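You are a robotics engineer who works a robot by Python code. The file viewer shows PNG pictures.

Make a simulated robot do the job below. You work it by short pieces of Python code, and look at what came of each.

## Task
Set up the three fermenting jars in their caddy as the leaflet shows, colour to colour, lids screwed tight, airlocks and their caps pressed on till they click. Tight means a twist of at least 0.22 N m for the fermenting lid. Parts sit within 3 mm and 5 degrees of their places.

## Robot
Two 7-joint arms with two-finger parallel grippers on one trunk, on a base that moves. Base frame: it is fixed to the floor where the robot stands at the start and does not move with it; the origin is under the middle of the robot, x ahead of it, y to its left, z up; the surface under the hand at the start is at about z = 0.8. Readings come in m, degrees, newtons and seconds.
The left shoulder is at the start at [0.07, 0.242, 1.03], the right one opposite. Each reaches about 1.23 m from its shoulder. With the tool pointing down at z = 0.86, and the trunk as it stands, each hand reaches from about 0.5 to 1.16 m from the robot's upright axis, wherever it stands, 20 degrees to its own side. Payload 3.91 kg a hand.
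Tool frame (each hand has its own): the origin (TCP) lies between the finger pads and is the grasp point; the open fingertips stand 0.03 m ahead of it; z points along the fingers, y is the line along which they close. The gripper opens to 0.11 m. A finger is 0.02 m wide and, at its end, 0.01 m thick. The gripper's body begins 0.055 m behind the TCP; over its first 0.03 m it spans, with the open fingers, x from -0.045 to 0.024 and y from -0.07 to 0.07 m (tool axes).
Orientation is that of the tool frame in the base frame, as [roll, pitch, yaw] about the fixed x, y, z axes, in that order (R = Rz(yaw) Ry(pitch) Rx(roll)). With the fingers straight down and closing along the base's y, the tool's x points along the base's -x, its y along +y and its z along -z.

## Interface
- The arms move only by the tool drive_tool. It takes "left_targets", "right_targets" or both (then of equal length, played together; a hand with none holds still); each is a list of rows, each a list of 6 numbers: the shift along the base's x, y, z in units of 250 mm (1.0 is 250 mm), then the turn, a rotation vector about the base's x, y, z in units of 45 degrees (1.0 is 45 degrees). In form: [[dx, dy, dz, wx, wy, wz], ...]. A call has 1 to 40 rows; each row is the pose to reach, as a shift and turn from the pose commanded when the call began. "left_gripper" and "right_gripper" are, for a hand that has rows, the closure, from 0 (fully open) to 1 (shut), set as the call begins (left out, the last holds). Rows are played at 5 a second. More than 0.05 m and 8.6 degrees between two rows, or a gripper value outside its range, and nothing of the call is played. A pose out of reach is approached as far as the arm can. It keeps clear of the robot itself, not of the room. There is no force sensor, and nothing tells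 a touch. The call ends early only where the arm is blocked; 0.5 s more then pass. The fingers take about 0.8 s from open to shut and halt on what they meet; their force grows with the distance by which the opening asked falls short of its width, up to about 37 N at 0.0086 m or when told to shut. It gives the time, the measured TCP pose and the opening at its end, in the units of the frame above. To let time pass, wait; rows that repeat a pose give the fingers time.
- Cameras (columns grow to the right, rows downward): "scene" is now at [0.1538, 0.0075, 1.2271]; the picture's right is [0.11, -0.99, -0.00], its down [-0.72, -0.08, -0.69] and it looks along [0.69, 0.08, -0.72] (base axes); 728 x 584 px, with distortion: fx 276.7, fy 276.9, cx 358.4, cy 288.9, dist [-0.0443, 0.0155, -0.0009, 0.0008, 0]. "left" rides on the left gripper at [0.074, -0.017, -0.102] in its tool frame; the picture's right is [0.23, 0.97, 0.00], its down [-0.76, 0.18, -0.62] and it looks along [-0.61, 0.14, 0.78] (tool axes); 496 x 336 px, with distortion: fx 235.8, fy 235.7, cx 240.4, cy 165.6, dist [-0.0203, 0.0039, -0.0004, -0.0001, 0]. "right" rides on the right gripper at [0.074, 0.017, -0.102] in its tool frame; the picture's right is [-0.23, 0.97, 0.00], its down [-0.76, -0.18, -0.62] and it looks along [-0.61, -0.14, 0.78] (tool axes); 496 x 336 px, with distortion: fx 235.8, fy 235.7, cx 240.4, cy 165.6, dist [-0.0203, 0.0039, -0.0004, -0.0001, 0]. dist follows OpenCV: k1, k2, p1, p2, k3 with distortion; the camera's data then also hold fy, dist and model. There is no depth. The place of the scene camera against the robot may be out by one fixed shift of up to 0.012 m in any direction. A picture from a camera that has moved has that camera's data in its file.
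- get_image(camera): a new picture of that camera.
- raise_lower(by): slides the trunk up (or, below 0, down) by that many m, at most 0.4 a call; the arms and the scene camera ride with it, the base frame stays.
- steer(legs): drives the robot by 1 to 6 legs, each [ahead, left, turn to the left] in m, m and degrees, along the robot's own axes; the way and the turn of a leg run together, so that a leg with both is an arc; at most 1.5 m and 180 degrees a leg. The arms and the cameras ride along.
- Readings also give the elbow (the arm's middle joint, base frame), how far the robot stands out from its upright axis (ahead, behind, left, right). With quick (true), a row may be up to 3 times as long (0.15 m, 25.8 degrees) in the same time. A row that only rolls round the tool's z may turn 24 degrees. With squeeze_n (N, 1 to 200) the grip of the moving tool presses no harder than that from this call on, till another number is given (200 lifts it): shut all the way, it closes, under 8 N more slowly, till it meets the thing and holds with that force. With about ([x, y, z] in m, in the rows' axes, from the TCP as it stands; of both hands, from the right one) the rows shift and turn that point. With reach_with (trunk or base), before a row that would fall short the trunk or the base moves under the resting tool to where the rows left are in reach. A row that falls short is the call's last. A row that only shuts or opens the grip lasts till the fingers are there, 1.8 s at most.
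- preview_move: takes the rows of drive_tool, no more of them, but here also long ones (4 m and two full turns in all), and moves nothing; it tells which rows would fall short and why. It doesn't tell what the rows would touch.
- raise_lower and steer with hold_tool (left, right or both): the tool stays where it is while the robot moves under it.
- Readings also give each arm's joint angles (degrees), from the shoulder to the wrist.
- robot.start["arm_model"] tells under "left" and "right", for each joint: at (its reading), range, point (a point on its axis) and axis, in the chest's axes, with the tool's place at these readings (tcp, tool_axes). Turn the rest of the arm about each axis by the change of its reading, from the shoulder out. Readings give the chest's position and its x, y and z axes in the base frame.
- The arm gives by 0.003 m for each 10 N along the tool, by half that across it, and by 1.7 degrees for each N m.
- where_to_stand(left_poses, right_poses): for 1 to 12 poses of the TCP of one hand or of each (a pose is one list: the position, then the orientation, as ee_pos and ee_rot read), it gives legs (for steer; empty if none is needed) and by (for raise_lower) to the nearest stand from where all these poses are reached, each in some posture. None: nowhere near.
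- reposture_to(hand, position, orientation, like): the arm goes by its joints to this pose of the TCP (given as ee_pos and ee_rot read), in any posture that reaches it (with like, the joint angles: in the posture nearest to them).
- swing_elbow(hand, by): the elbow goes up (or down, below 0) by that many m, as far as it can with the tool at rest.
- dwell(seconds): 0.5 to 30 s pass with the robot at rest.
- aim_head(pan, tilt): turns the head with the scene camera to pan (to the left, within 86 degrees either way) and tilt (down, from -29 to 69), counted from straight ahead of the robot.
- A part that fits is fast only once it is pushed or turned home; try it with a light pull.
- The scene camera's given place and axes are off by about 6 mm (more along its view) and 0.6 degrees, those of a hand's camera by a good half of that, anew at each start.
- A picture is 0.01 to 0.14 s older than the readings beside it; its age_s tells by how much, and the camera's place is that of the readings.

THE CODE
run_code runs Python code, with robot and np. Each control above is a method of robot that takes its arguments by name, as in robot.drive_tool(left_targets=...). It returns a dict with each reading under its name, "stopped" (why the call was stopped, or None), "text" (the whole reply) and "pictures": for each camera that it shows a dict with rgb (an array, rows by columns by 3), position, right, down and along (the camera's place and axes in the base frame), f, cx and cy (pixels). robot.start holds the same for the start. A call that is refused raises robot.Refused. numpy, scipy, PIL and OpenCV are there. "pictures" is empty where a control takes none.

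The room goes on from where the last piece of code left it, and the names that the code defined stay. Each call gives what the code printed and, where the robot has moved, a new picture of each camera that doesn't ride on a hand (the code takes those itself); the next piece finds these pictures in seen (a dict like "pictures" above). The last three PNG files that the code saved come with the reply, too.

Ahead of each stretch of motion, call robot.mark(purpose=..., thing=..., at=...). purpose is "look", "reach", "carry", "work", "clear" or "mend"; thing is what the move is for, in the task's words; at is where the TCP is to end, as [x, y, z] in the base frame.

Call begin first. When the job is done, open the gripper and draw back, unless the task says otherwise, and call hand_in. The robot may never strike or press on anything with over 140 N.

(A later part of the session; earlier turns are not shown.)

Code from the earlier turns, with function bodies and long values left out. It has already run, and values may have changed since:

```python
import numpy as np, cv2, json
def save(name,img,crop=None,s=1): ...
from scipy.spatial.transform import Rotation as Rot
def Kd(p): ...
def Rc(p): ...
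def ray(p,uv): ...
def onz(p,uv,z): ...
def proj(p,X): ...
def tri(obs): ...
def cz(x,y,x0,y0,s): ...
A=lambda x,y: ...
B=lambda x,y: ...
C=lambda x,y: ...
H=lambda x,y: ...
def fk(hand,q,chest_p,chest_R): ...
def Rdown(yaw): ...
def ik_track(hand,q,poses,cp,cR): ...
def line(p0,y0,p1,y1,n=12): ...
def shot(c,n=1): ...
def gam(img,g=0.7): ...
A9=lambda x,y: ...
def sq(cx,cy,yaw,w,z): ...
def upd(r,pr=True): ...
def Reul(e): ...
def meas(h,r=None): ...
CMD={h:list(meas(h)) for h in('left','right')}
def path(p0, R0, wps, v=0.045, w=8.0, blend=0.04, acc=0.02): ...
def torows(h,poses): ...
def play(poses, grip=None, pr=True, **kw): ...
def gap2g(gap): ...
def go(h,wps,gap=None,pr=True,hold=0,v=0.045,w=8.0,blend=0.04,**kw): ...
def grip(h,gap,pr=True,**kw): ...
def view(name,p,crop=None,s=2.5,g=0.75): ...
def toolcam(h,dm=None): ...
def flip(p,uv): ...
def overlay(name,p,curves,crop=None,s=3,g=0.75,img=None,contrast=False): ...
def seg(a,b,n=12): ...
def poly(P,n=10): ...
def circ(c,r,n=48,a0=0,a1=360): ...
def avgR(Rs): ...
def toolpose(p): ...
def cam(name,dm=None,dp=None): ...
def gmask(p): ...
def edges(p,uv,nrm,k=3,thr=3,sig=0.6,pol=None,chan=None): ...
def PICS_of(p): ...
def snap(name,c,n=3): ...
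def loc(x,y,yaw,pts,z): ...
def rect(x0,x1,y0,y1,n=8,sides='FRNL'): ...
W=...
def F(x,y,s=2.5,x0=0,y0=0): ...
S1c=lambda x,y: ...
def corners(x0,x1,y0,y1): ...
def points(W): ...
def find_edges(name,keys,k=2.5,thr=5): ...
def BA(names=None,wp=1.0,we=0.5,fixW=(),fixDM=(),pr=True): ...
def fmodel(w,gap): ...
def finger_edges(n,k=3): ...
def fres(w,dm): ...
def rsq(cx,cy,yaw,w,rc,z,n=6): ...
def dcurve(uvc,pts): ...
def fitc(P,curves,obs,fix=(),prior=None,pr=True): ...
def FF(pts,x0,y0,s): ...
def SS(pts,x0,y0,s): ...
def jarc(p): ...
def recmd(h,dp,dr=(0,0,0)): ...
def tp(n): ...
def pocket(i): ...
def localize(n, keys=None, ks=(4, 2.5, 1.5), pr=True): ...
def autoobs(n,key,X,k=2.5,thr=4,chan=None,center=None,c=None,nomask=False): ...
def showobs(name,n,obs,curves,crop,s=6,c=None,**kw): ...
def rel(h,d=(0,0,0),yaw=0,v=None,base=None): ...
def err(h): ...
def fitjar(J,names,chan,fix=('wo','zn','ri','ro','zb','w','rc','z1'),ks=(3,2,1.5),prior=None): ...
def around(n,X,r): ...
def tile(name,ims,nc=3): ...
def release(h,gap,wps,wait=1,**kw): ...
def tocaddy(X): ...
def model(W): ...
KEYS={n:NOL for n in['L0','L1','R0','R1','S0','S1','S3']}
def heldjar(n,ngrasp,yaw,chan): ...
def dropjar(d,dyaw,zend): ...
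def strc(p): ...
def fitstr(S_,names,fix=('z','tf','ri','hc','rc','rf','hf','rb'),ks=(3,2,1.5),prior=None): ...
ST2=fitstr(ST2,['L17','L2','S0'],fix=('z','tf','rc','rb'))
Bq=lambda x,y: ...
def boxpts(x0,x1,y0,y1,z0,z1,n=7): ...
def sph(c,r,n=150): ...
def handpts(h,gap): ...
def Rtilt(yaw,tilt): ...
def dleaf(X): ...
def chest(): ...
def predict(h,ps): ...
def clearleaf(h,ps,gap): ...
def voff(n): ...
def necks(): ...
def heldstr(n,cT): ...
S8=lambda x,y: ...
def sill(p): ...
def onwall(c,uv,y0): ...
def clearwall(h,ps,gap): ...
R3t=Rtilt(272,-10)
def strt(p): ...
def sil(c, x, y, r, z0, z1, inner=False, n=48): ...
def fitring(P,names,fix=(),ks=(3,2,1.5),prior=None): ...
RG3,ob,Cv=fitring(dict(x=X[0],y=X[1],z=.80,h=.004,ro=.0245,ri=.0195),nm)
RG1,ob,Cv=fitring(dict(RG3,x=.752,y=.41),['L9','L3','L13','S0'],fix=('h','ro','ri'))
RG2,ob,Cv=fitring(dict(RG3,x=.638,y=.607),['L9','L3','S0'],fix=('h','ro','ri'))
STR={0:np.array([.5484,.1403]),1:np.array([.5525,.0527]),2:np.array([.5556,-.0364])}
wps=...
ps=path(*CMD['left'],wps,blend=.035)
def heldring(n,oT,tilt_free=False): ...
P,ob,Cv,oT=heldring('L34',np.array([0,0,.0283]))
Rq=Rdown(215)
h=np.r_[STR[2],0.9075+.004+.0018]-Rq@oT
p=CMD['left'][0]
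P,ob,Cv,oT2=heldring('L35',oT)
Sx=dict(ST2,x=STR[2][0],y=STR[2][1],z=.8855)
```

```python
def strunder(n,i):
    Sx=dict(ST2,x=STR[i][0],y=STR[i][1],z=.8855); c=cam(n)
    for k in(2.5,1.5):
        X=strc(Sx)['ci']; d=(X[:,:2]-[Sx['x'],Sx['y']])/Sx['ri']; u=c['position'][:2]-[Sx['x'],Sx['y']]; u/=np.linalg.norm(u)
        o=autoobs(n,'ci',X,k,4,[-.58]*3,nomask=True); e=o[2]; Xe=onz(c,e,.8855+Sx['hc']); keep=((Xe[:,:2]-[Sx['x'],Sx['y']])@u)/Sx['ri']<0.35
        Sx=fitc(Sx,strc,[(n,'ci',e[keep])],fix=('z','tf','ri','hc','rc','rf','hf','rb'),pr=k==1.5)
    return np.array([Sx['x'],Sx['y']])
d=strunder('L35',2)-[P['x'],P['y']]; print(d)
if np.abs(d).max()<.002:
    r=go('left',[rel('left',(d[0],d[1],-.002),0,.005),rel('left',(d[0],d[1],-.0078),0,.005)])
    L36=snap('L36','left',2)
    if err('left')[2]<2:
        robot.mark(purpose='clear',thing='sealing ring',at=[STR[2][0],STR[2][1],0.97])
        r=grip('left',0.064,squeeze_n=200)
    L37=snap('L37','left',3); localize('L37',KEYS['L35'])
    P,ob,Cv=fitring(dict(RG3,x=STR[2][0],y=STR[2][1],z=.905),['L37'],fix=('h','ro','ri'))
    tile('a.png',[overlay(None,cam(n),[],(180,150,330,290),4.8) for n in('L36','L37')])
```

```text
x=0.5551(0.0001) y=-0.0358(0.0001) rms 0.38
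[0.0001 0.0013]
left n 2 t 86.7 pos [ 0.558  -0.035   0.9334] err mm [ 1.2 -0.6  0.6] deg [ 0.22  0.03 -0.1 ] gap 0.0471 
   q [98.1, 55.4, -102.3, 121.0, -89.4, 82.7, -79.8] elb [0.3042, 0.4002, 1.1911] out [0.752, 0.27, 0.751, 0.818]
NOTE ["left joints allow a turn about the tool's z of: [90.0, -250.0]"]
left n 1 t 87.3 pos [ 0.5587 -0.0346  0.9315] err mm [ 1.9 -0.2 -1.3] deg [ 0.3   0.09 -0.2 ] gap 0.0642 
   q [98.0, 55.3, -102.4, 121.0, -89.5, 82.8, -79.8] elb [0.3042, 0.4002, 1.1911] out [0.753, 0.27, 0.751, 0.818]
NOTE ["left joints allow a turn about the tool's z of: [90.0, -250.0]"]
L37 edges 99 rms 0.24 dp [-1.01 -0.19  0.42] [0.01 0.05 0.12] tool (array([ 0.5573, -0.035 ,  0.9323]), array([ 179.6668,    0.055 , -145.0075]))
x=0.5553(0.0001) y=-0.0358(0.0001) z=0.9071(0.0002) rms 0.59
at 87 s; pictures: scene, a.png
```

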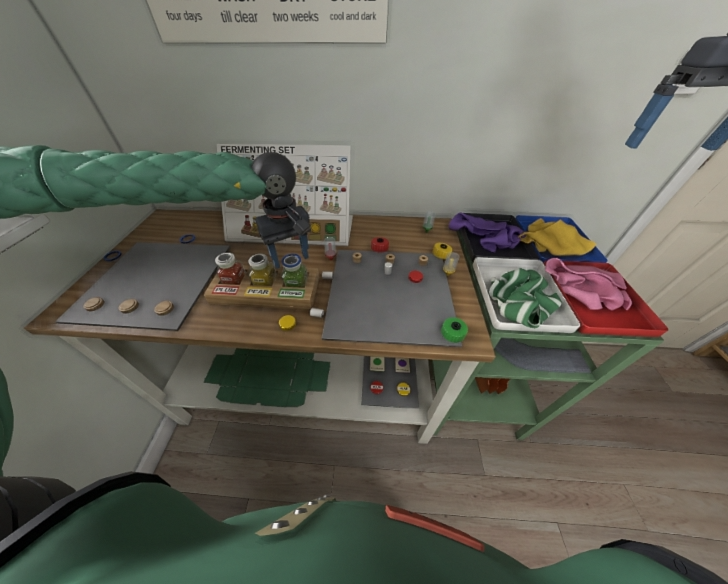

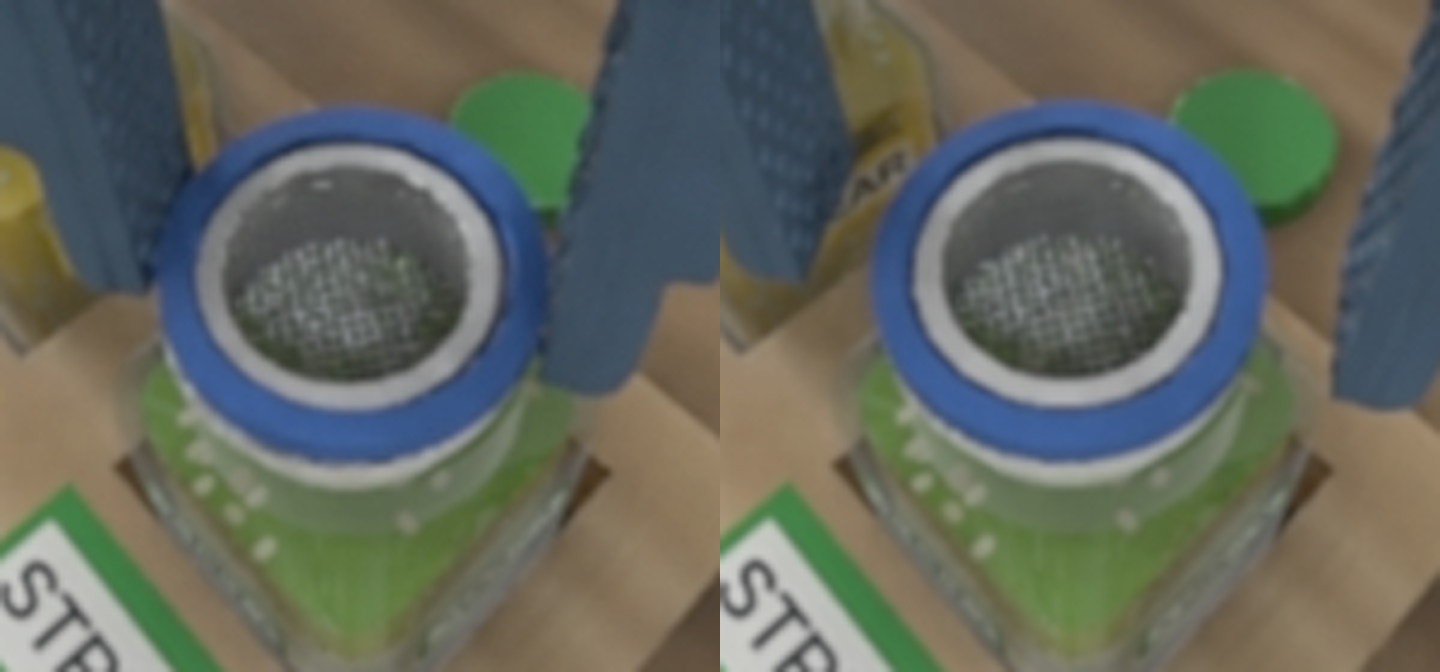

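```python
STR[2]=np.array([.5552,-.0358])
p=CMD['left'][0]
robot.mark(purpose='reach',thing='sealing ring',at=[RG1['x'],RG1['y'],0.83])
wps=[(p+[0,0,.035],None),((0.61,0.24,0.965),Rdown(210)),((RG1['x']-.01,RG1['y'],0.91),Rdown(206)),((RG1['x'],RG1['y'],0.855),None)]
ps=path(*CMD['left'],wps,blend=.035); o=predict('left',ps); print(clearleaf('left',ps,.064))
r=play({'left':ps})
L38=snap('L38','left',4); KEYS['L38']=['mF','mL']; localize('L38',KEYS['L38'])
RGa,ob,Cv=fitring(dict(RG1),['L38'],fix=('h','ro','ri'),prior={'z':(.8018,.0005)})
showobs('a.png','L38',ob,[Cv['L38o'],Cv['L38i']]+[model(W)[k] for k in KEYS['L38']],(0,60,496,336),2.5); print(voff('L38'))
```

```text
pred q end [  92.   63. -104.   71.  -85.   78. -146.] elbow end [0.2514 0.4417 1.1499] max elbow y 0.483 max err 0.0001
0.07521365030313892
left n 15 t 91.3 pos [0.7521 0.4074 0.8545] err mm [-0.4 -1.6 -0.5] deg [-0.18 -0.31 -0.  ] gap 0.0642 
   q [92.6, 62.6, -105.2, 71.1, -84.5, 77.5, -146.0] elb [0.2538, 0.4375, 1.1514] out [0.899, 0.27, 0.79, 0.815]
NOTE ["left joints allow a turn about the tool's z of: [20.0, -320.0]"]
L38 edges 16 rms 0.11 dp [-0.19  0.11  0.15] [ 0.01  0.01 -0.04] tool (array([0.7521, 0.4077, 0.8546]), array([-179.6786,    0.1442, -153.9882]))
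x=0.7521(0.0001) y=0.4090(0.0001) z=0.8018(0.0001) rms 0.40
[0.0004 0.0013 0.0004]
at 91 s; pictures: scene, a.png
```

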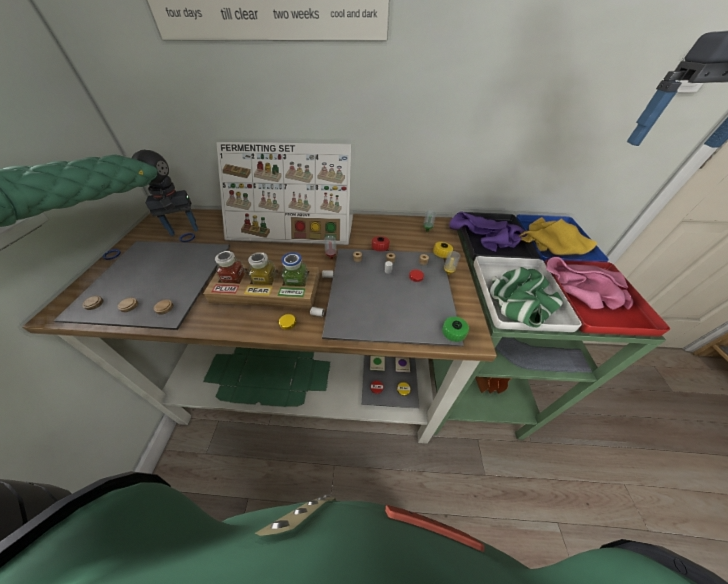

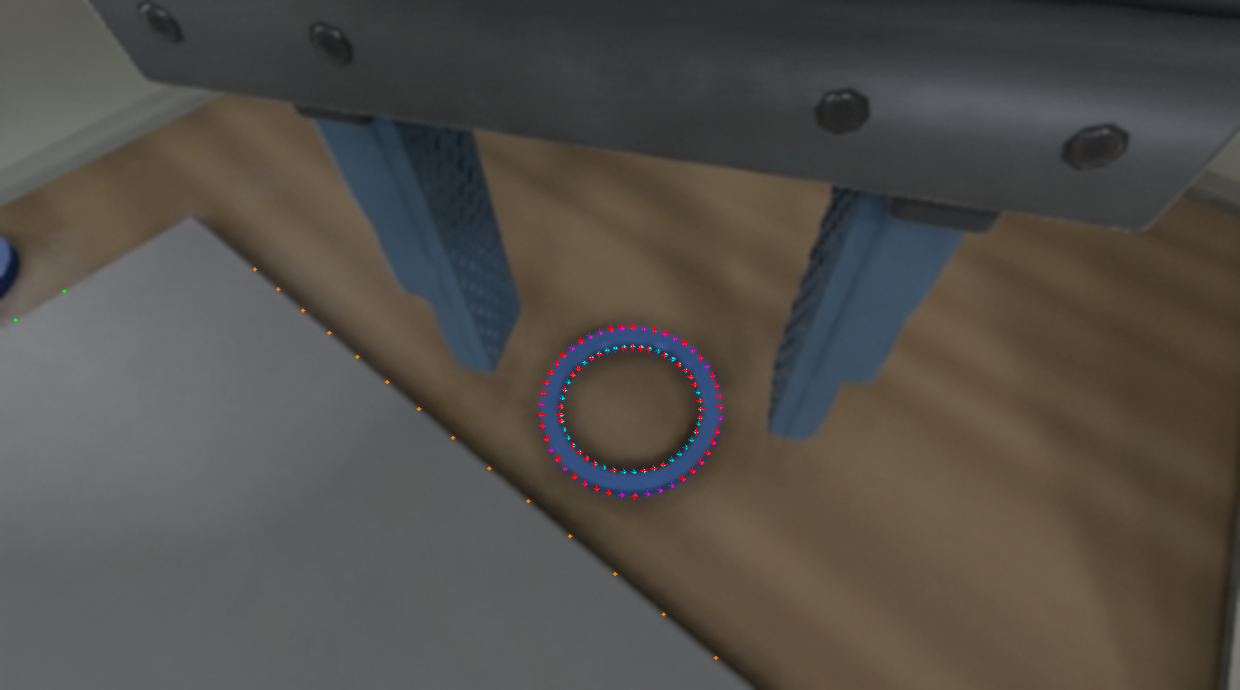

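```python
r=go('left',[((.7521+.0003,.4090+.001,0.8303),None,.012)])
r=grip('left',0,squeeze_n=14)
L39=snap('L39','left',3)
P,ob,Cv,oT=heldring('L39',np.array([0,0,.0275])); print(oT)
if .045<r['left_finger_gap']<.049:
    Rq=Rdown(212); h=np.r_[STR[1],0.9075+.004+.0018]-Rq@oT
    robot.mark(purpose='carry',thing='sealing ring',at=list(h-[0,0,.008]))
    p=CMD['left'][0]
    ps=path(*CMD['left'],[(p+[-.01,0,.07],None),((0.62,0.25,0.96),None),(h+[0,0,.02],Rq),(h,None)],blend=.03); print(clearleaf('left',ps,.05))
    r=play({'left':ps})
    L40=snap('L40','left',4); KEYS['L40']=['cN','cF','cL']+[a+b+c for a in'li' for b in '012' for c in 'FRNL']; localize('L40',KEYS['L40'])
    P,ob,Cv,oT2=heldring('L40',oT); print(oT2,STR[1]); su=strunder('L40',1); d=su-[P['x'],P['y']]; print(d)
    Sx=dict(ST2,x=su[0],y=su[1],z=.8855)
    showobs('a.png','L40',ob,[Cv['L40o'],Cv['L40i'],strc(Sx)['ci'],strc(Sx)['co']],(170,140,340,300),5)
```

```text
left n 3 t 92.3 pos [0.7535 0.4099 0.8306] err mm [ 1.1 -0.1  0.3] deg [-0.23 -0.22 -0.  ] gap 0.0642 
   q [90.8, 62.2, -105.1, 70.3, -84.6, 75.7, -146.4] elb [0.2543, 0.4359, 1.1421] out [0.9, 0.27, 0.788, 0.815]
NOTE ["left joints allow a turn about the tool's z of: [20.0, -320.0]"]
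left n 1 t 94.4 pos [0.7538 0.4099 0.8306] err mm [ 1.4 -0.1  0.3] deg [-0.05 -0.36 -0.1 ] gap 0.0465 
   q [90.7, 62.1, -105.0, 70.2, -84.8, 75.9, -146.4] elb [0.2577, 0.4375, 1.1402] out [0.9, 0.27, 0.787, 0.815]
NOTE ["left joints allow a turn about the tool's z of: [20.0, -320.0]"]
x=0.7527(0.0001) y=0.4095(0.0001) z=0.8035(0.0002) rms 0.55
[ 0.0003 -0.0001  0.0277]
0.07467257186787273
left n 13 t 98.7 pos [0.5514 0.0544 0.941 ] err mm [-1.3  1.4  0. ] deg [ 0.11 -0.17  0.  ] gap 0.0465 
   q [99.8, 64.3, -103.1, 121.1, -89.2, 83.9, -91.5] elb [0.2373, 0.4462, 1.1862] out [0.753, 0.27, 0.801, 0.817]
NOTE ["left joints allow a turn about the tool's z of: [80.0, -260.0]"]
L40 edges 92 rms 0.18 dp [-0.15 -0.11 -0.1 ] [ 0.03  0.03 -0.03] tool (array([0.5513, 0.0536, 0.9408]), array([ 179.9896,    0.1602, -147.9911]))
x=0.5511(0.0001) y=0.0533(0.0001) z=0.9134(0.0001) rms 0.36
[ 0.0004 -0.0001  0.0274] [0.5525 0.0527]
x=0.5522(0.0001) y=0.0525(0.0001) rms 0.44
[ 0.0012 -0.0008]
at 99 s; pictures: scene, a.png
```

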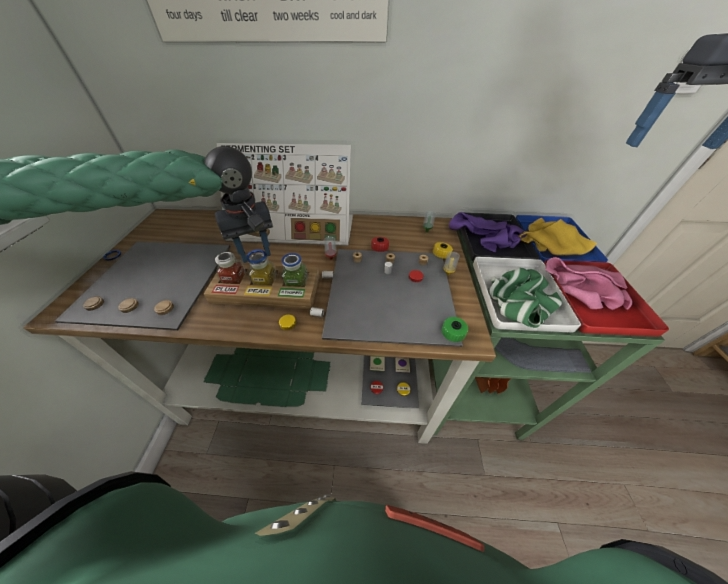

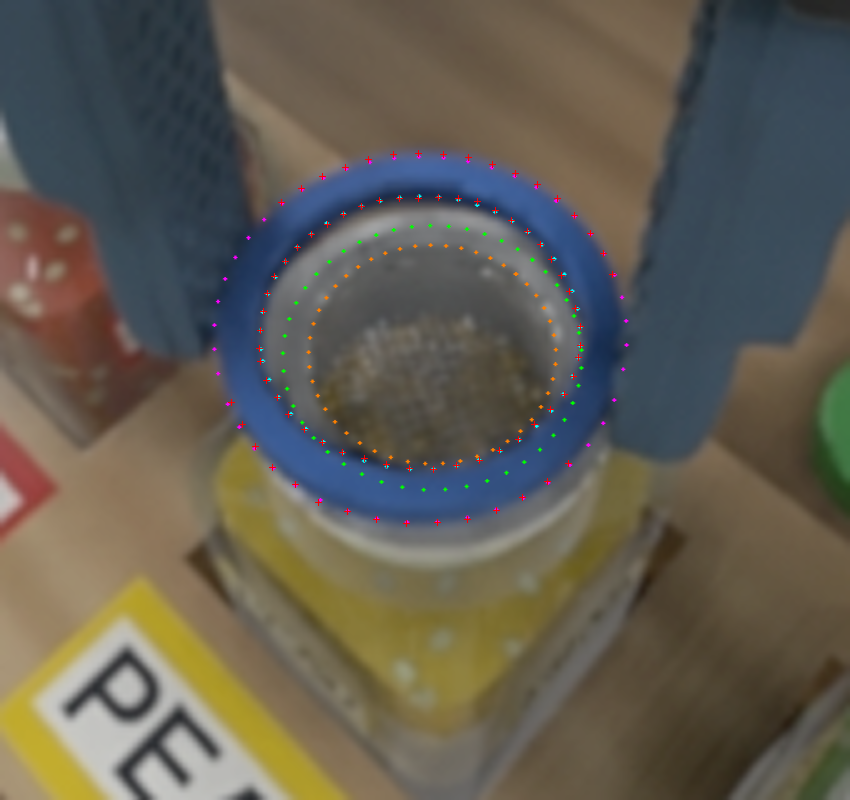

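```python
STR[1]=su; d=d*.9
r=go('left',[rel('left',(d[0],d[1],-.002),0,.005),rel('left',(d[0],d[1],-.0082),0,.005)])
if err('left')[2]<2:
    robot.mark(purpose='clear',thing='sealing ring',at=[STR[1][0],STR[1][1],0.97])
    r=grip('left',0.064,squeeze_n=200,pr=False)
L41=snap('L41','left',3); localize('L41',KEYS['L40'])
P,ob,Cv=fitring(dict(RG3,x=STR[1][0],y=STR[1][1],z=.906),['L41'],fix=('h','ro','ri'))
overlay('a.png',cam('L41'),[],(180,150,330,290),4.8)
if abs(P['z']-.9068)<.0012 and np.hypot(P['x']-su[0],P['y']-su[1])<.0012:
    p=CMD['left'][0]; cR=np.array([.004,0,.03]); gq=np.array([RG2['x'],RG2['y'],.8011])-R3t@cR
    robot.mark(purpose='reach',thing='sealing ring',at=list(gq))
    wps=[(p+[0,0,.035],None),((0.58,0.27,0.965),Rtilt(238,-3)),(gq+[0,-.025,.08],R3t),(gq-R3t[:,2]*.025,None)]
    ps=path(*CMD['left'],wps,blend=.035); o=predict('left',ps); print(clearwall('left',ps+[(gq,R3t)],.064))
    r=play({'left':ps})
    L42=snap('L42','left',4); KEYS['L42']=['mF','mL']; localize('L42',KEYS['L42'])
    RGa,ob,Cv=fitring(dict(RG2),['L42'],fix=('h','ro','ri'),prior={'z':(.8018,.0005)})
    showobs('b.png','L42',ob,[Cv['L42o'],Cv['L42i']]+[model(W)[k] for k in KEYS['L42']],(0,60,496,336),2.5); print(voff('L42'))
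```

```text
left n 2 t 99.5 pos [0.553  0.0521 0.9342] err mm [-0.8 -0.1  1.4] deg [ 0.33 -0.15  0.  ] gap 0.0465 
   q [99.2, 63.9, -103.3, 120.9, -89.9, 83.6, -91.3] elb [0.238, 0.4451, 1.1833] out [0.752, 0.27, 0.799, 0.817]
NOTE ["left joints allow a turn about the tool's z of: [80.0, -260.0]"]
NOTE ["left joints allow a turn about the tool's z of: [80.0, -260.0]"]
L41 edges 94 rms 0.17 dp [-0.15  0.62 -0.07] [ 0.01 -0.01 -0.02] tool (array([0.5528, 0.0528, 0.9324]), array([-179.8064,    0.0606, -147.999 ]))
x=0.5523(0.0001) y=0.0522(0.0001) z=0.9077(0.0003) rms 0.63
pred q end [  95.   75. -108.   70.  -95.   78.  -91.] elbow end [0.1452 0.4909 1.1499] max elbow y 0.503 max err 0.0002
0.016601714189653616
left n 16 t 104.6 pos [0.6391 0.6031 0.8561] err mm [0.2 0.1 0.1] deg [ 0.2   0.11 -0.08] gap 0.0637 
   q [93.3, 74.8, -106.0, 70.3, -95.2, 77.5, -90.9] elb [0.1481, 0.4857, 1.1492] out [0.795, 0.27, 0.905, 0.814]
NOTE ["left joints allow a turn about the tool's z of: [80.0, -260.0]"]
L42 edges 14 rms 0.07 dp [ 0.01 -0.17 -0.06] [-0.   -0.    0.01] tool (array([0.639 , 0.6027, 0.8558]), array([179.9061,  10.1967, -88.0631]))
x=0.6391(0.0001) y=0.6083(0.0001) z=0.8016(0.0002) rms 0.44
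[-0.0001  0.0004  0.0002]
at 105 s; pictures: scene, a.png, b.png
```

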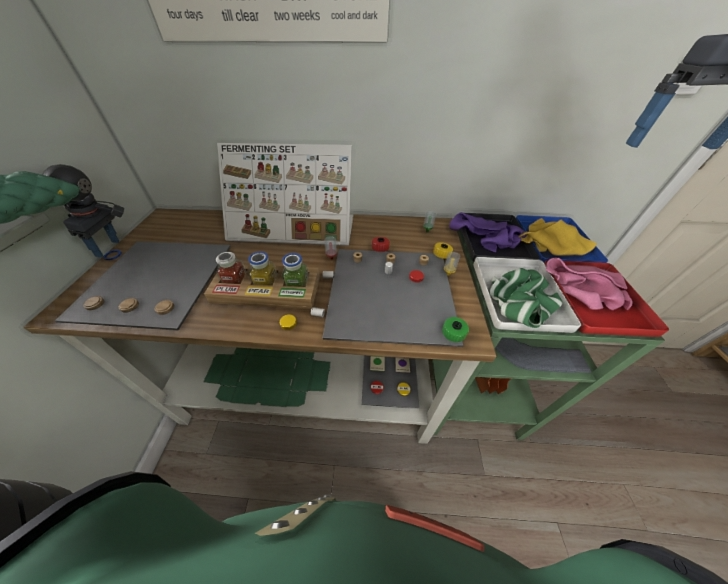

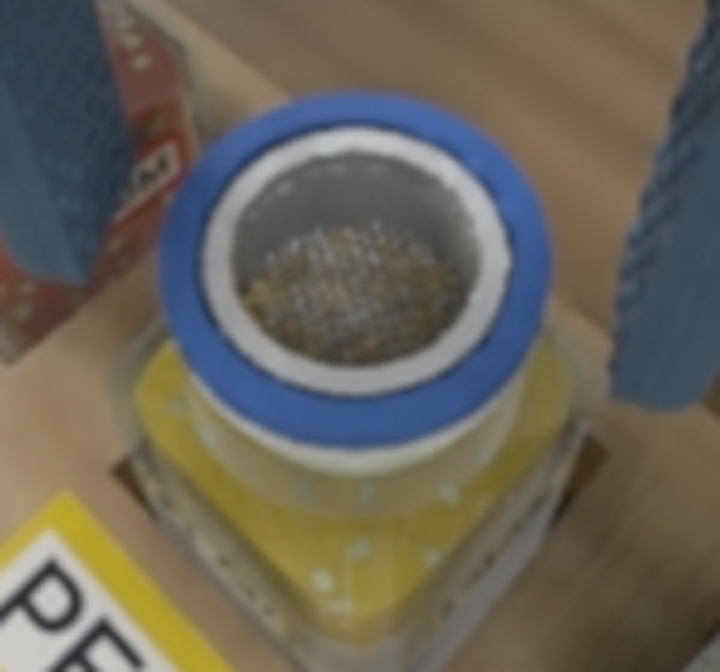

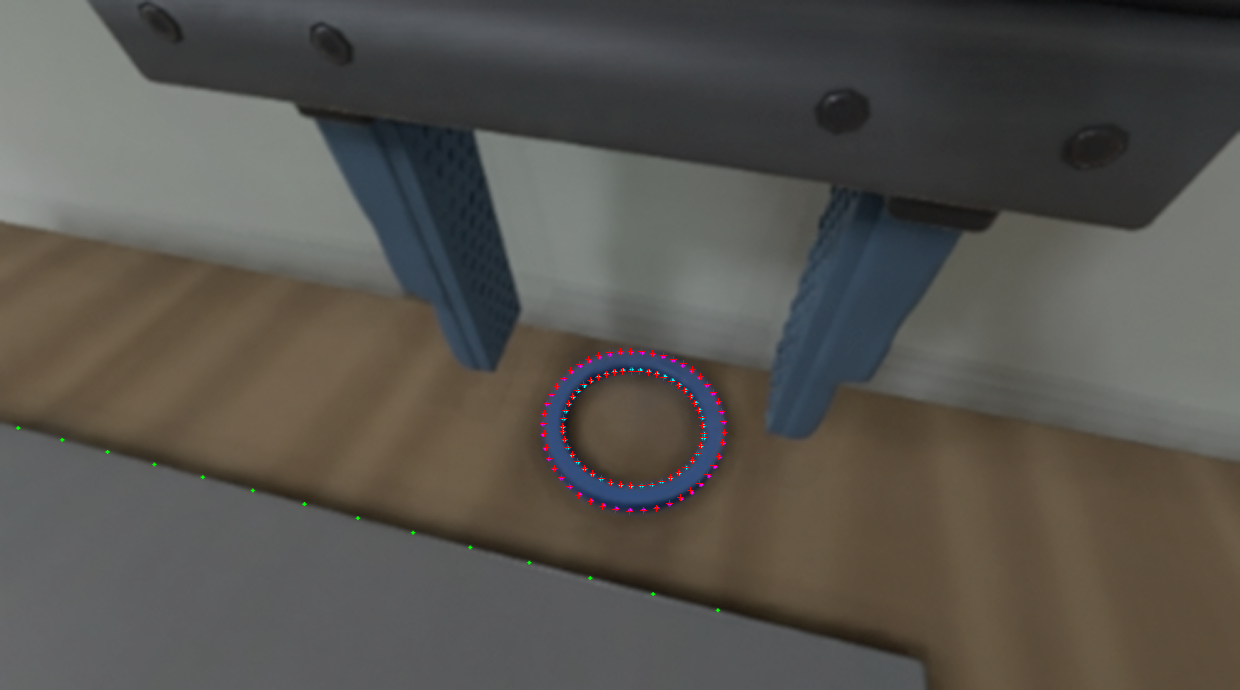

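```python
gq=np.array([.6391,.6083+.0003,.8011])-R3t@cR
r=go('left',[(gq,None,.012)])
r=grip('left',0,squeeze_n=14)
L43=snap('L43','left',3)
P,ob,Cv,oT=heldring('L43',np.array([0.0036,0,.0277])); print(oT)
a=showobs(None,'L43',ob,[Cv['L43o'],Cv['L43i']],(170,140,340,300),4)
if .045<r['left_finger_gap']<.049:
    Rq=Rtilt(250,-10); h=np.r_[STR[0],0.9075+.004+.0018]-Rq@oT
    robot.mark(purpose='carry',thing='sealing ring',at=list(h-[0,0,.008]))
    p=CMD['left'][0]
    ps=path(*CMD['left'],[(p+[0,-.015,.06],None),((0.58,0.33,0.95),None),(h+[0,0,.02],Rq),(h,None)],blend=.03)
    r=play({'left':ps})
    L44=snap('L44','left',4); KEYS['L44']=['cN','cF','cL','mR']+[a_+b+c for a_ in'li' for b in '01' for c in 'FRNL']; localize('L44',KEYS['L44'])
    P,ob,Cv,oT2=heldring('L44',oT); print(oT2,STR[0]); su=strunder('L44',0); d=su-[P['x'],P['y']]; print(d,voff('L44'))
    Sx=dict(ST2,x=su[0],y=su[1],z=.8855)
    tile('a.png',[a,showobs(None,'L44',ob,[Cv['L44o'],Cv['L44i'],strc(Sx)['ci'],strc(Sx)['co']],(170,140,340,300),4)])
```

```text
left n 3 t 105.7 pos [0.6381 0.6083 0.8318] err mm [-1.   1.   0.5] deg [0.1  0.1  0.02] gap 0.0637 
   q [91.1, 74.3, -106.1, 69.0, -94.7, 75.2, -91.3] elb [0.1517, 0.4847, 1.1427] out [0.794, 0.27, 0.91, 0.814]
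NOTE ["left joints allow a turn about the tool's z of: [80.0, -260.0]"]
left n 1 t 108.3 pos [0.6382 0.6079 0.8316] err mm [-0.9  0.6  0.3] deg [ 0.   -0.1  -0.02] gap 0.0466 
   q [92.6, 74.2, -108.2, 69.0, -94.0, 74.7, -91.2] elb [0.1503, 0.4837, 1.147] out [0.794, 0.27, 0.91, 0.814]
NOTE ["left joints allow a turn about the tool's z of: [80.0, -260.0]"]
x=0.6388(0.0001) y=0.6078(0.0002) z=0.8028(0.0003) rms 0.64
[ 0.0044 -0.0001  0.0283]
left n 14 t 112.2 pos [0.5477 0.1375 0.9426] err mm [-0.4 -2.3  0.6] deg [ 0.28 -0.1   0.1 ] gap 0.0466 
   q [100.6, 70.1, -104.1, 121.7, -98.3, 89.7, -58.2] elb [0.1867, 0.4726, 1.1822] out [0.752, 0.27, 0.827, 0.816]
NOTE ["left joints allow a turn about the tool's z of: [110.0, -230.0]"]
L44 edges 64 rms 0.26 dp [ 0.32  0.89 -0.29] [ 0.01  0.02 -0.05] tool (array([0.5478, 0.1389, 0.9423]), array([ 179.9227,   10.2907, -109.9775]))
x=0.5481(0.0001) y=0.1395(0.0001) z=0.9139(0.0002) rms 0.49
[ 0.0045 -0.      0.0281] [0.5484 0.1403]
x=0.5492(0.0000) y=0.1405(0.0001) rms 0.22
[0.0011 0.0009] [ 0.0002  0.0008 -0.0004]
at 112 s; pictures: scene, a.png
```

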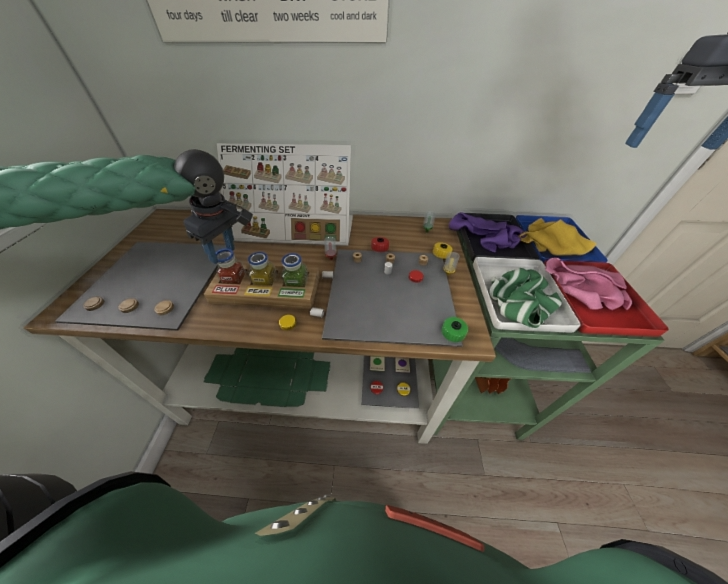

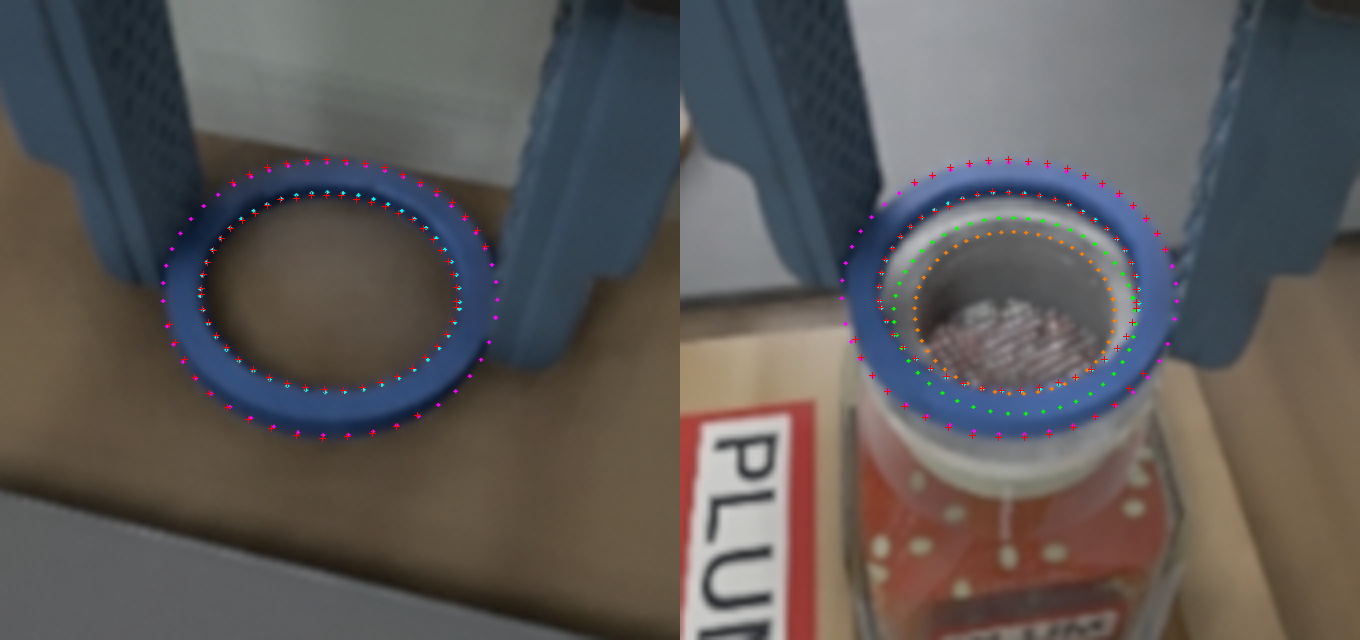

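```python
STR[0]=su; d=d*.9
r=go('left',[rel('left',(d[0],d[1],-.002),0,.005),rel('left',(d[0],d[1],-.0082),0,.005)])
if err('left')[2]<2.2:
    robot.mark(purpose='clear',thing='sealing ring',at=[STR[0][0],STR[0][1],0.97])
    r=grip('left',0.064,squeeze_n=200,pr=False)
L45=snap('L45','left',3); localize('L45',KEYS['L44'])
P,ob,Cv=fitring(dict(RG3,x=STR[0][0],y=STR[0][1],z=.906),['L45'],fix=('h','ro','ri'))
overlay('a.png',cam('L45'),[],(180,150,330,290),4.8)
S7=snap('S7','scene',6)
tile('b.png',[overlay(None,cam(n),[],around(n,X,r_),240/r_) for n,X,r_ in[('R0',(.7687,-.2538,.82),30),('R0',(.758,-.453,.82),30),('R1',(.758,-.453,.82),30),('L0',(.7687,-.2538,.82),30),('S0',(.46,-.445,.82),30),('S7',(.46,-.445,.82),22)]])
```

```text
left n 2 t 113.0 pos [0.5485 0.1399 0.9357] err mm [-0.5 -0.7  1.9] deg [ 0.32 -0.01  0.12] gap 0.0466 
   q [100.0, 70.1, -104.3, 121.5, -98.8, 89.2, -58.3] elb [0.188, 0.4728, 1.1778] out [0.752, 0.27, 0.826, 0.816]
NOTE ["left joints allow a turn about the tool's z of: [110.0, -230.0]"]
NOTE ["left joints allow a turn about the tool's z of: [110.0, -230.0]"]
L45 edges 58 rms 0.2 dp [-0.7  -0.69 -0.37] [0.01 0.02 0.03] tool (array([0.5487, 0.1398, 0.9341]), array([-179.9558,    9.8668, -110.0702]))
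x=0.5488(0.0001) y=0.1396(0.0002) z=0.9079(0.0003) rms 0.72
at 114 s; pictures: scene, a.png, b.png
```

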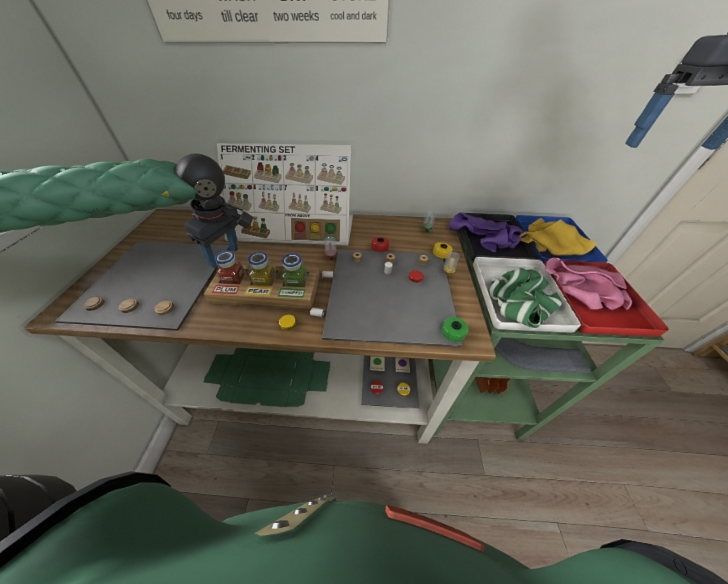

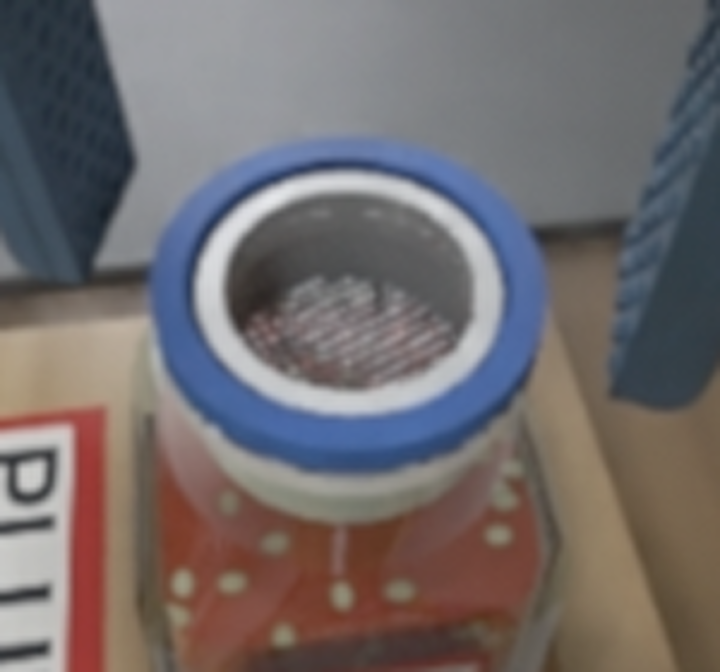

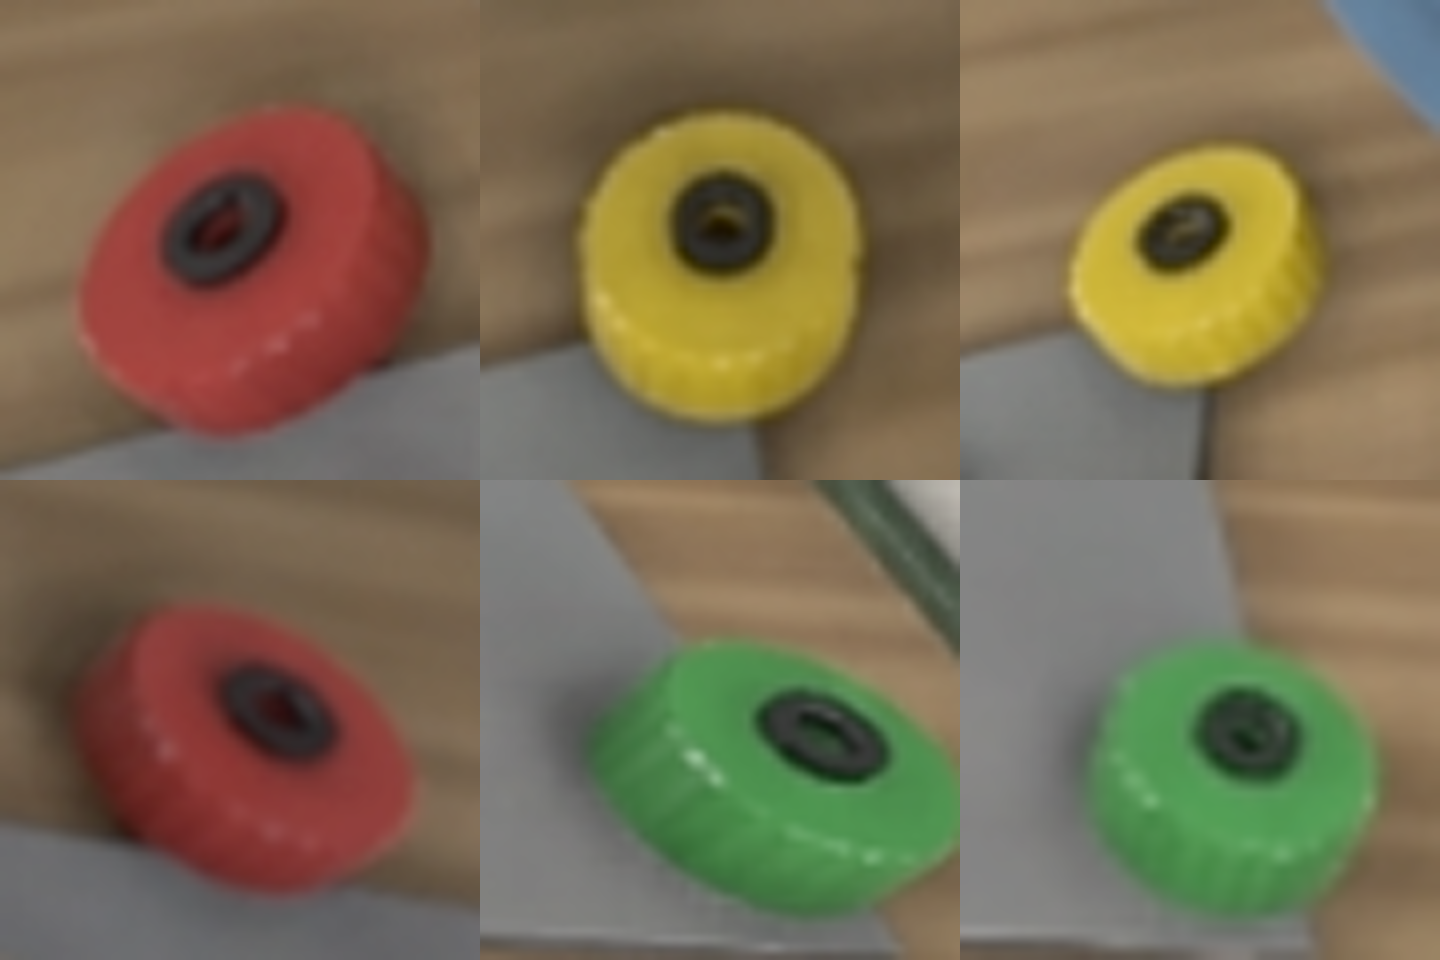

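```python
def frame(p):
    return Rot.from_rotvec([np.radians(p['ax']),np.radians(p['ay']),0]).as_matrix(),np.array([p['x'],p['y'],p['z']])
def cylsil(c,p,r,h0,h1,n=60):
    R,o=frame(p); cl={'position':R.T@(c['position']-o)}; return sil(cl,0,0,r,h0,h1,n=n)@R.T+o
def tcirc(p,r,h,n=48):
    R,o=frame(p); return circ((0,0,h),r,n)@R.T+o
def hull(c,X):
    # outline (3D points, densified) of the convex set X in camera c
    uv=proj(c,X); i=cv2.convexHull(uv.astype(np.float32),returnPoints=False).ravel(); Y=X[np.r_[i,i[0]]]; u=uv[np.r_[i,i[0]]]
    s=np.r_[0,np.cumsum(np.linalg.norm(np.diff(u,axis=0),axis=1))]; t=np.linspace(0,s[-1],int(np.clip(s[-1]/3,30,110)))
    return np.array([np.interp(t,s,Y[:,k]) for k in range(3)]).T
CC={'R':[.8,-.4,-.4],'Y':[.4,.4,-.8],'G':[-.5,.8,-.3]}
def lidcurves(p,cs):
    o={}
    for n,c in cs.items():
        o[n+'s']=hull(c,np.vstack([tcirc(p,p['r'],0,90),tcirc(p,p['r'],p['h']-p['b'],90),tcirc(p,p['r']-p['b'],p['h'],90)]))
        o[n+'g']=hull(c,np.vstack([tcirc(p,p['rg'],p['h'],60),tcirc(p,p['rg'],p['h']+p['hg'],60)]))
    return o
def fitlid(P,names,col,fix=(),ks=(3,2,1.5),prior=None,pr=True):
    cs={n:cam(n) for n in names}; cv=lambda p:lidcurves(p,cs)
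    for k in ks:
        Cv=cv(P); ob=[]
        for n in names: ob+=[autoobs(n,n+'s',Cv[n+'s'],k,3,CC[col]),autoobs(n,n+'g',Cv[n+'g'],k,4,[-.58]*3)]
        ob=[o for o in ob if len(o[2])]; P=fitc(P,cv,ob,fix=fix,pr=pr and k==ks[-1],prior=prior)
    return P,ob,cv(P)
L0_=dict(x=.764,y=-.254,z=.803,ax=0,ay=7,r=.030,h=.025,b=.0015,rg=.011,hg=.002)
nm=['R0','L0','L1','S0','R1']
LR_,ob,Cv=fitlid(L0_,nm,'R',fix=('b','hg'))
ims=[showobs(None,n,ob,[Cv[n+'s'],Cv[n+'g']],around(n,[.766,-.254,.82],25),7) for n in nm[:4]]
nm=['R0','R1','S0','S7']
LY_,ob,Cv=fitlid(dict(LR_,x=.754,y=-.453),nm,'Y',fix=('b','hg','r','h','rg'))
ims+=[showobs(None,n,ob,[Cv[n+'s'],Cv[n+'g']],around(n,[.756,-.453,.82],25),7) for n in nm]
X=onz(cam('S7'),(457,324.3),.834); nm=['S0','S7','S1','S5']
LG_,ob,Cv=fitlid(dict(LR_,x=X[0],y=X[1],z=.807,ax=0,ay=0),nm,'G',fix=('b','hg','r','h','rg'),ks=(4,3,2,1.5))
ims+=[showobs(None,n,ob,[Cv[n+'s'],Cv[n+'g']],around(n,[X[0],X[1],.82],25),7) for n in nm]
tile('a.png',ims,4); print(points(W)['nNR'],points(W)['nFR'])
```

```text
x=0.7644(0.0001) y=-0.2540(0.0001) z=0.8043(0.0002) ax=-0.3890(0.3075) ay=9.3099(0.3165) r=0.0274(0.0001) h=0.0264(0.0002) rg=0.0114(0.0001) rms 0.33
x=0.7548(0.0001) y=-0.4499(0.0000) z=0.8040(0.0001) ax=5.9845(0.1740) ay=7.6772(0.3430) rms 0.31
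x=0.4470(0.0002) y=-0.4468(0.0002) z=0.8077(0.0002) ax=-0.0455(0.3154) ay=0.0349(0.3525) rms 0.24
[ 0.4118 -0.4636  0.807 ] [ 0.7506 -0.4498  0.807 ]
at 114 s; pictures: a.png
```

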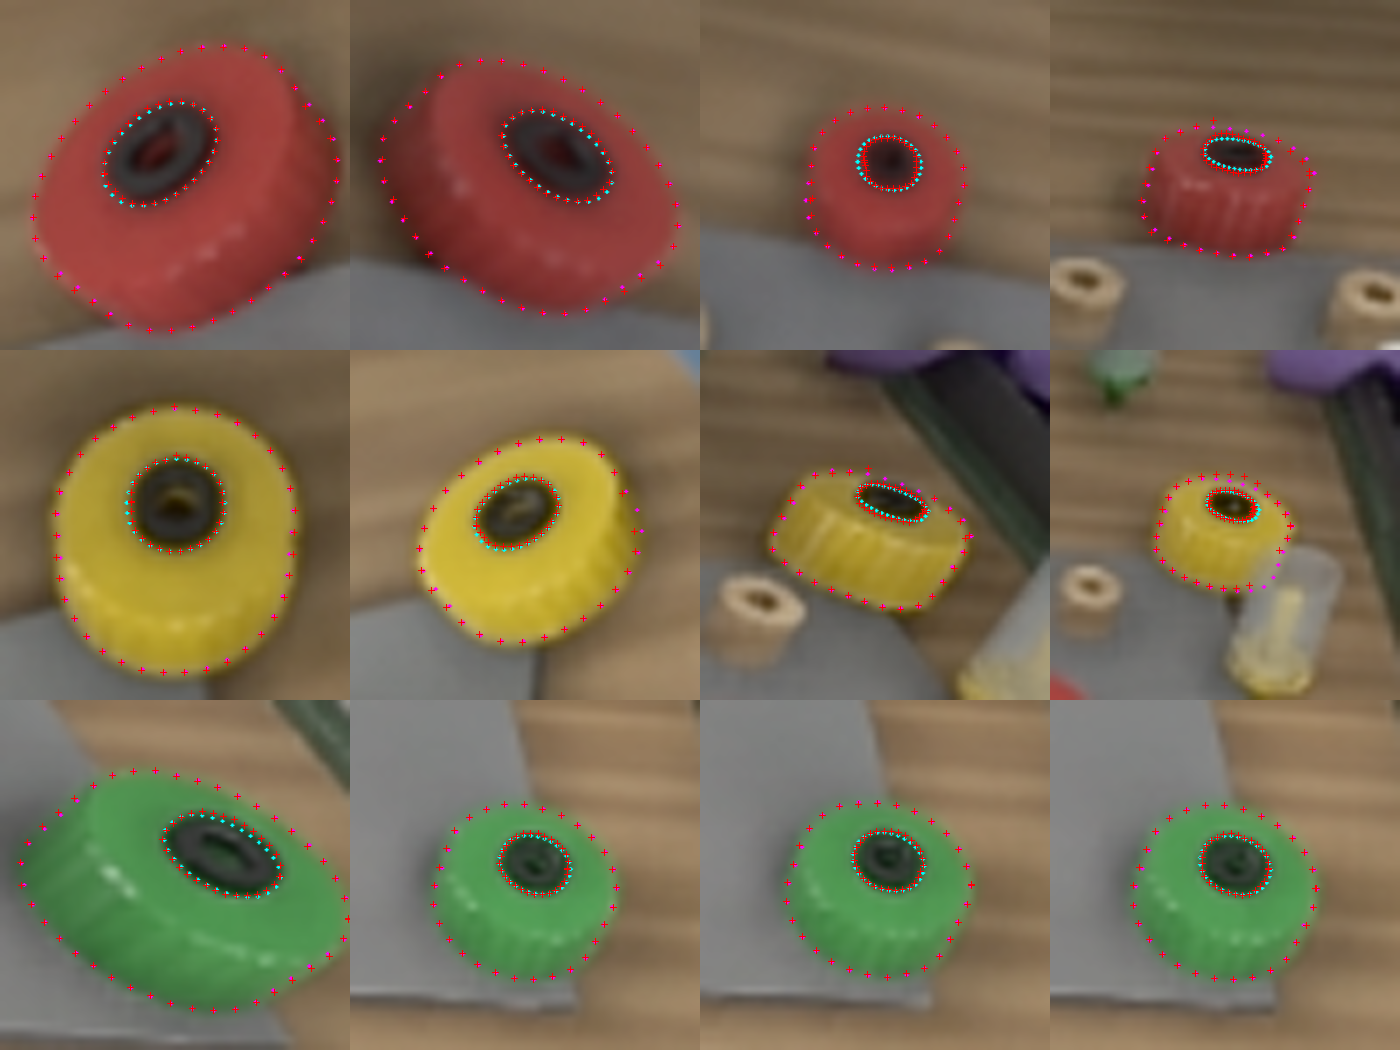

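```python
# best estimate of the right hand's commanded pose: mean of recent readings
S8_=snap('R2','right',2); t,R=toolpose(S8_); print(CMD['right'][0],t,meas('right')[0])
CMD['right']=[(t*2+CMD['right'][0])/3,avgR([R,CMD['right'][1]])]
robot.mark(purpose='reach',thing='green lid',at=[LG_['x'],LG_['y'],0.840])
p=CMD['left'][0]
pl=path(*CMD['left'],[(p+[0,0,.05],None),((0.53,0.36,1.02),Rdown(230))],blend=.03,v=.03)
pr_=path(*CMD['right'],[((LG_['x'],LG_['y']-.01,0.96),Rdown(200)),((LG_['x'],LG_['y'],0.89),None)],blend=.05); predict('right',pr_)
r=play({'left':pl,'right':pr_},{'right':gap2g(.078)})
R3=snap('R3','right',6); view('a.png',R3)
```

```text
[ 0.5847 -0.7343  1.2239] [ 0.5848 -0.7347  1.2258] [ 0.5852 -0.7342  1.2258]
pred q end [  78.   55.  -85.  134.  -99.   91. -121.] elbow end [ 0.304  -0.9268  1.0818] max elbow y -0.927 max err 0.0002
left n 13 t 117.2 pos [0.5298 0.3603 1.0207] err mm [-0.2  0.3  0.7] deg [ 0.14  0.01 -0.1 ] gap 0.0636 
   q [104.9, 85.5, -98.1, 107.8, -87.2, 95.9, -107.7] elb [0.0465, 0.5091, 1.1611] out [0.687, 0.27, 0.859, 0.742]
right n 13 t 117.2 pos [ 0.4438 -0.4465  0.8912] err mm [-3.2  0.3  1.2] deg [ 0.03 -0.09  0.  ] gap 0.0778 
   q [81.1, 55.1, -88.3, 134.2, -97.9, 89.3, -121.1] elb [0.3078, -0.9317, 1.0952] out [0.687, 0.27, 0.859, 0.742]
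NOTE ["left joints allow a turn about the tool's z of: [60.0, -280.0]", "right joints allow a turn about the tool's z of: [290.0, -50.0]"]
at 117 s; pictures: scene, a.png
```

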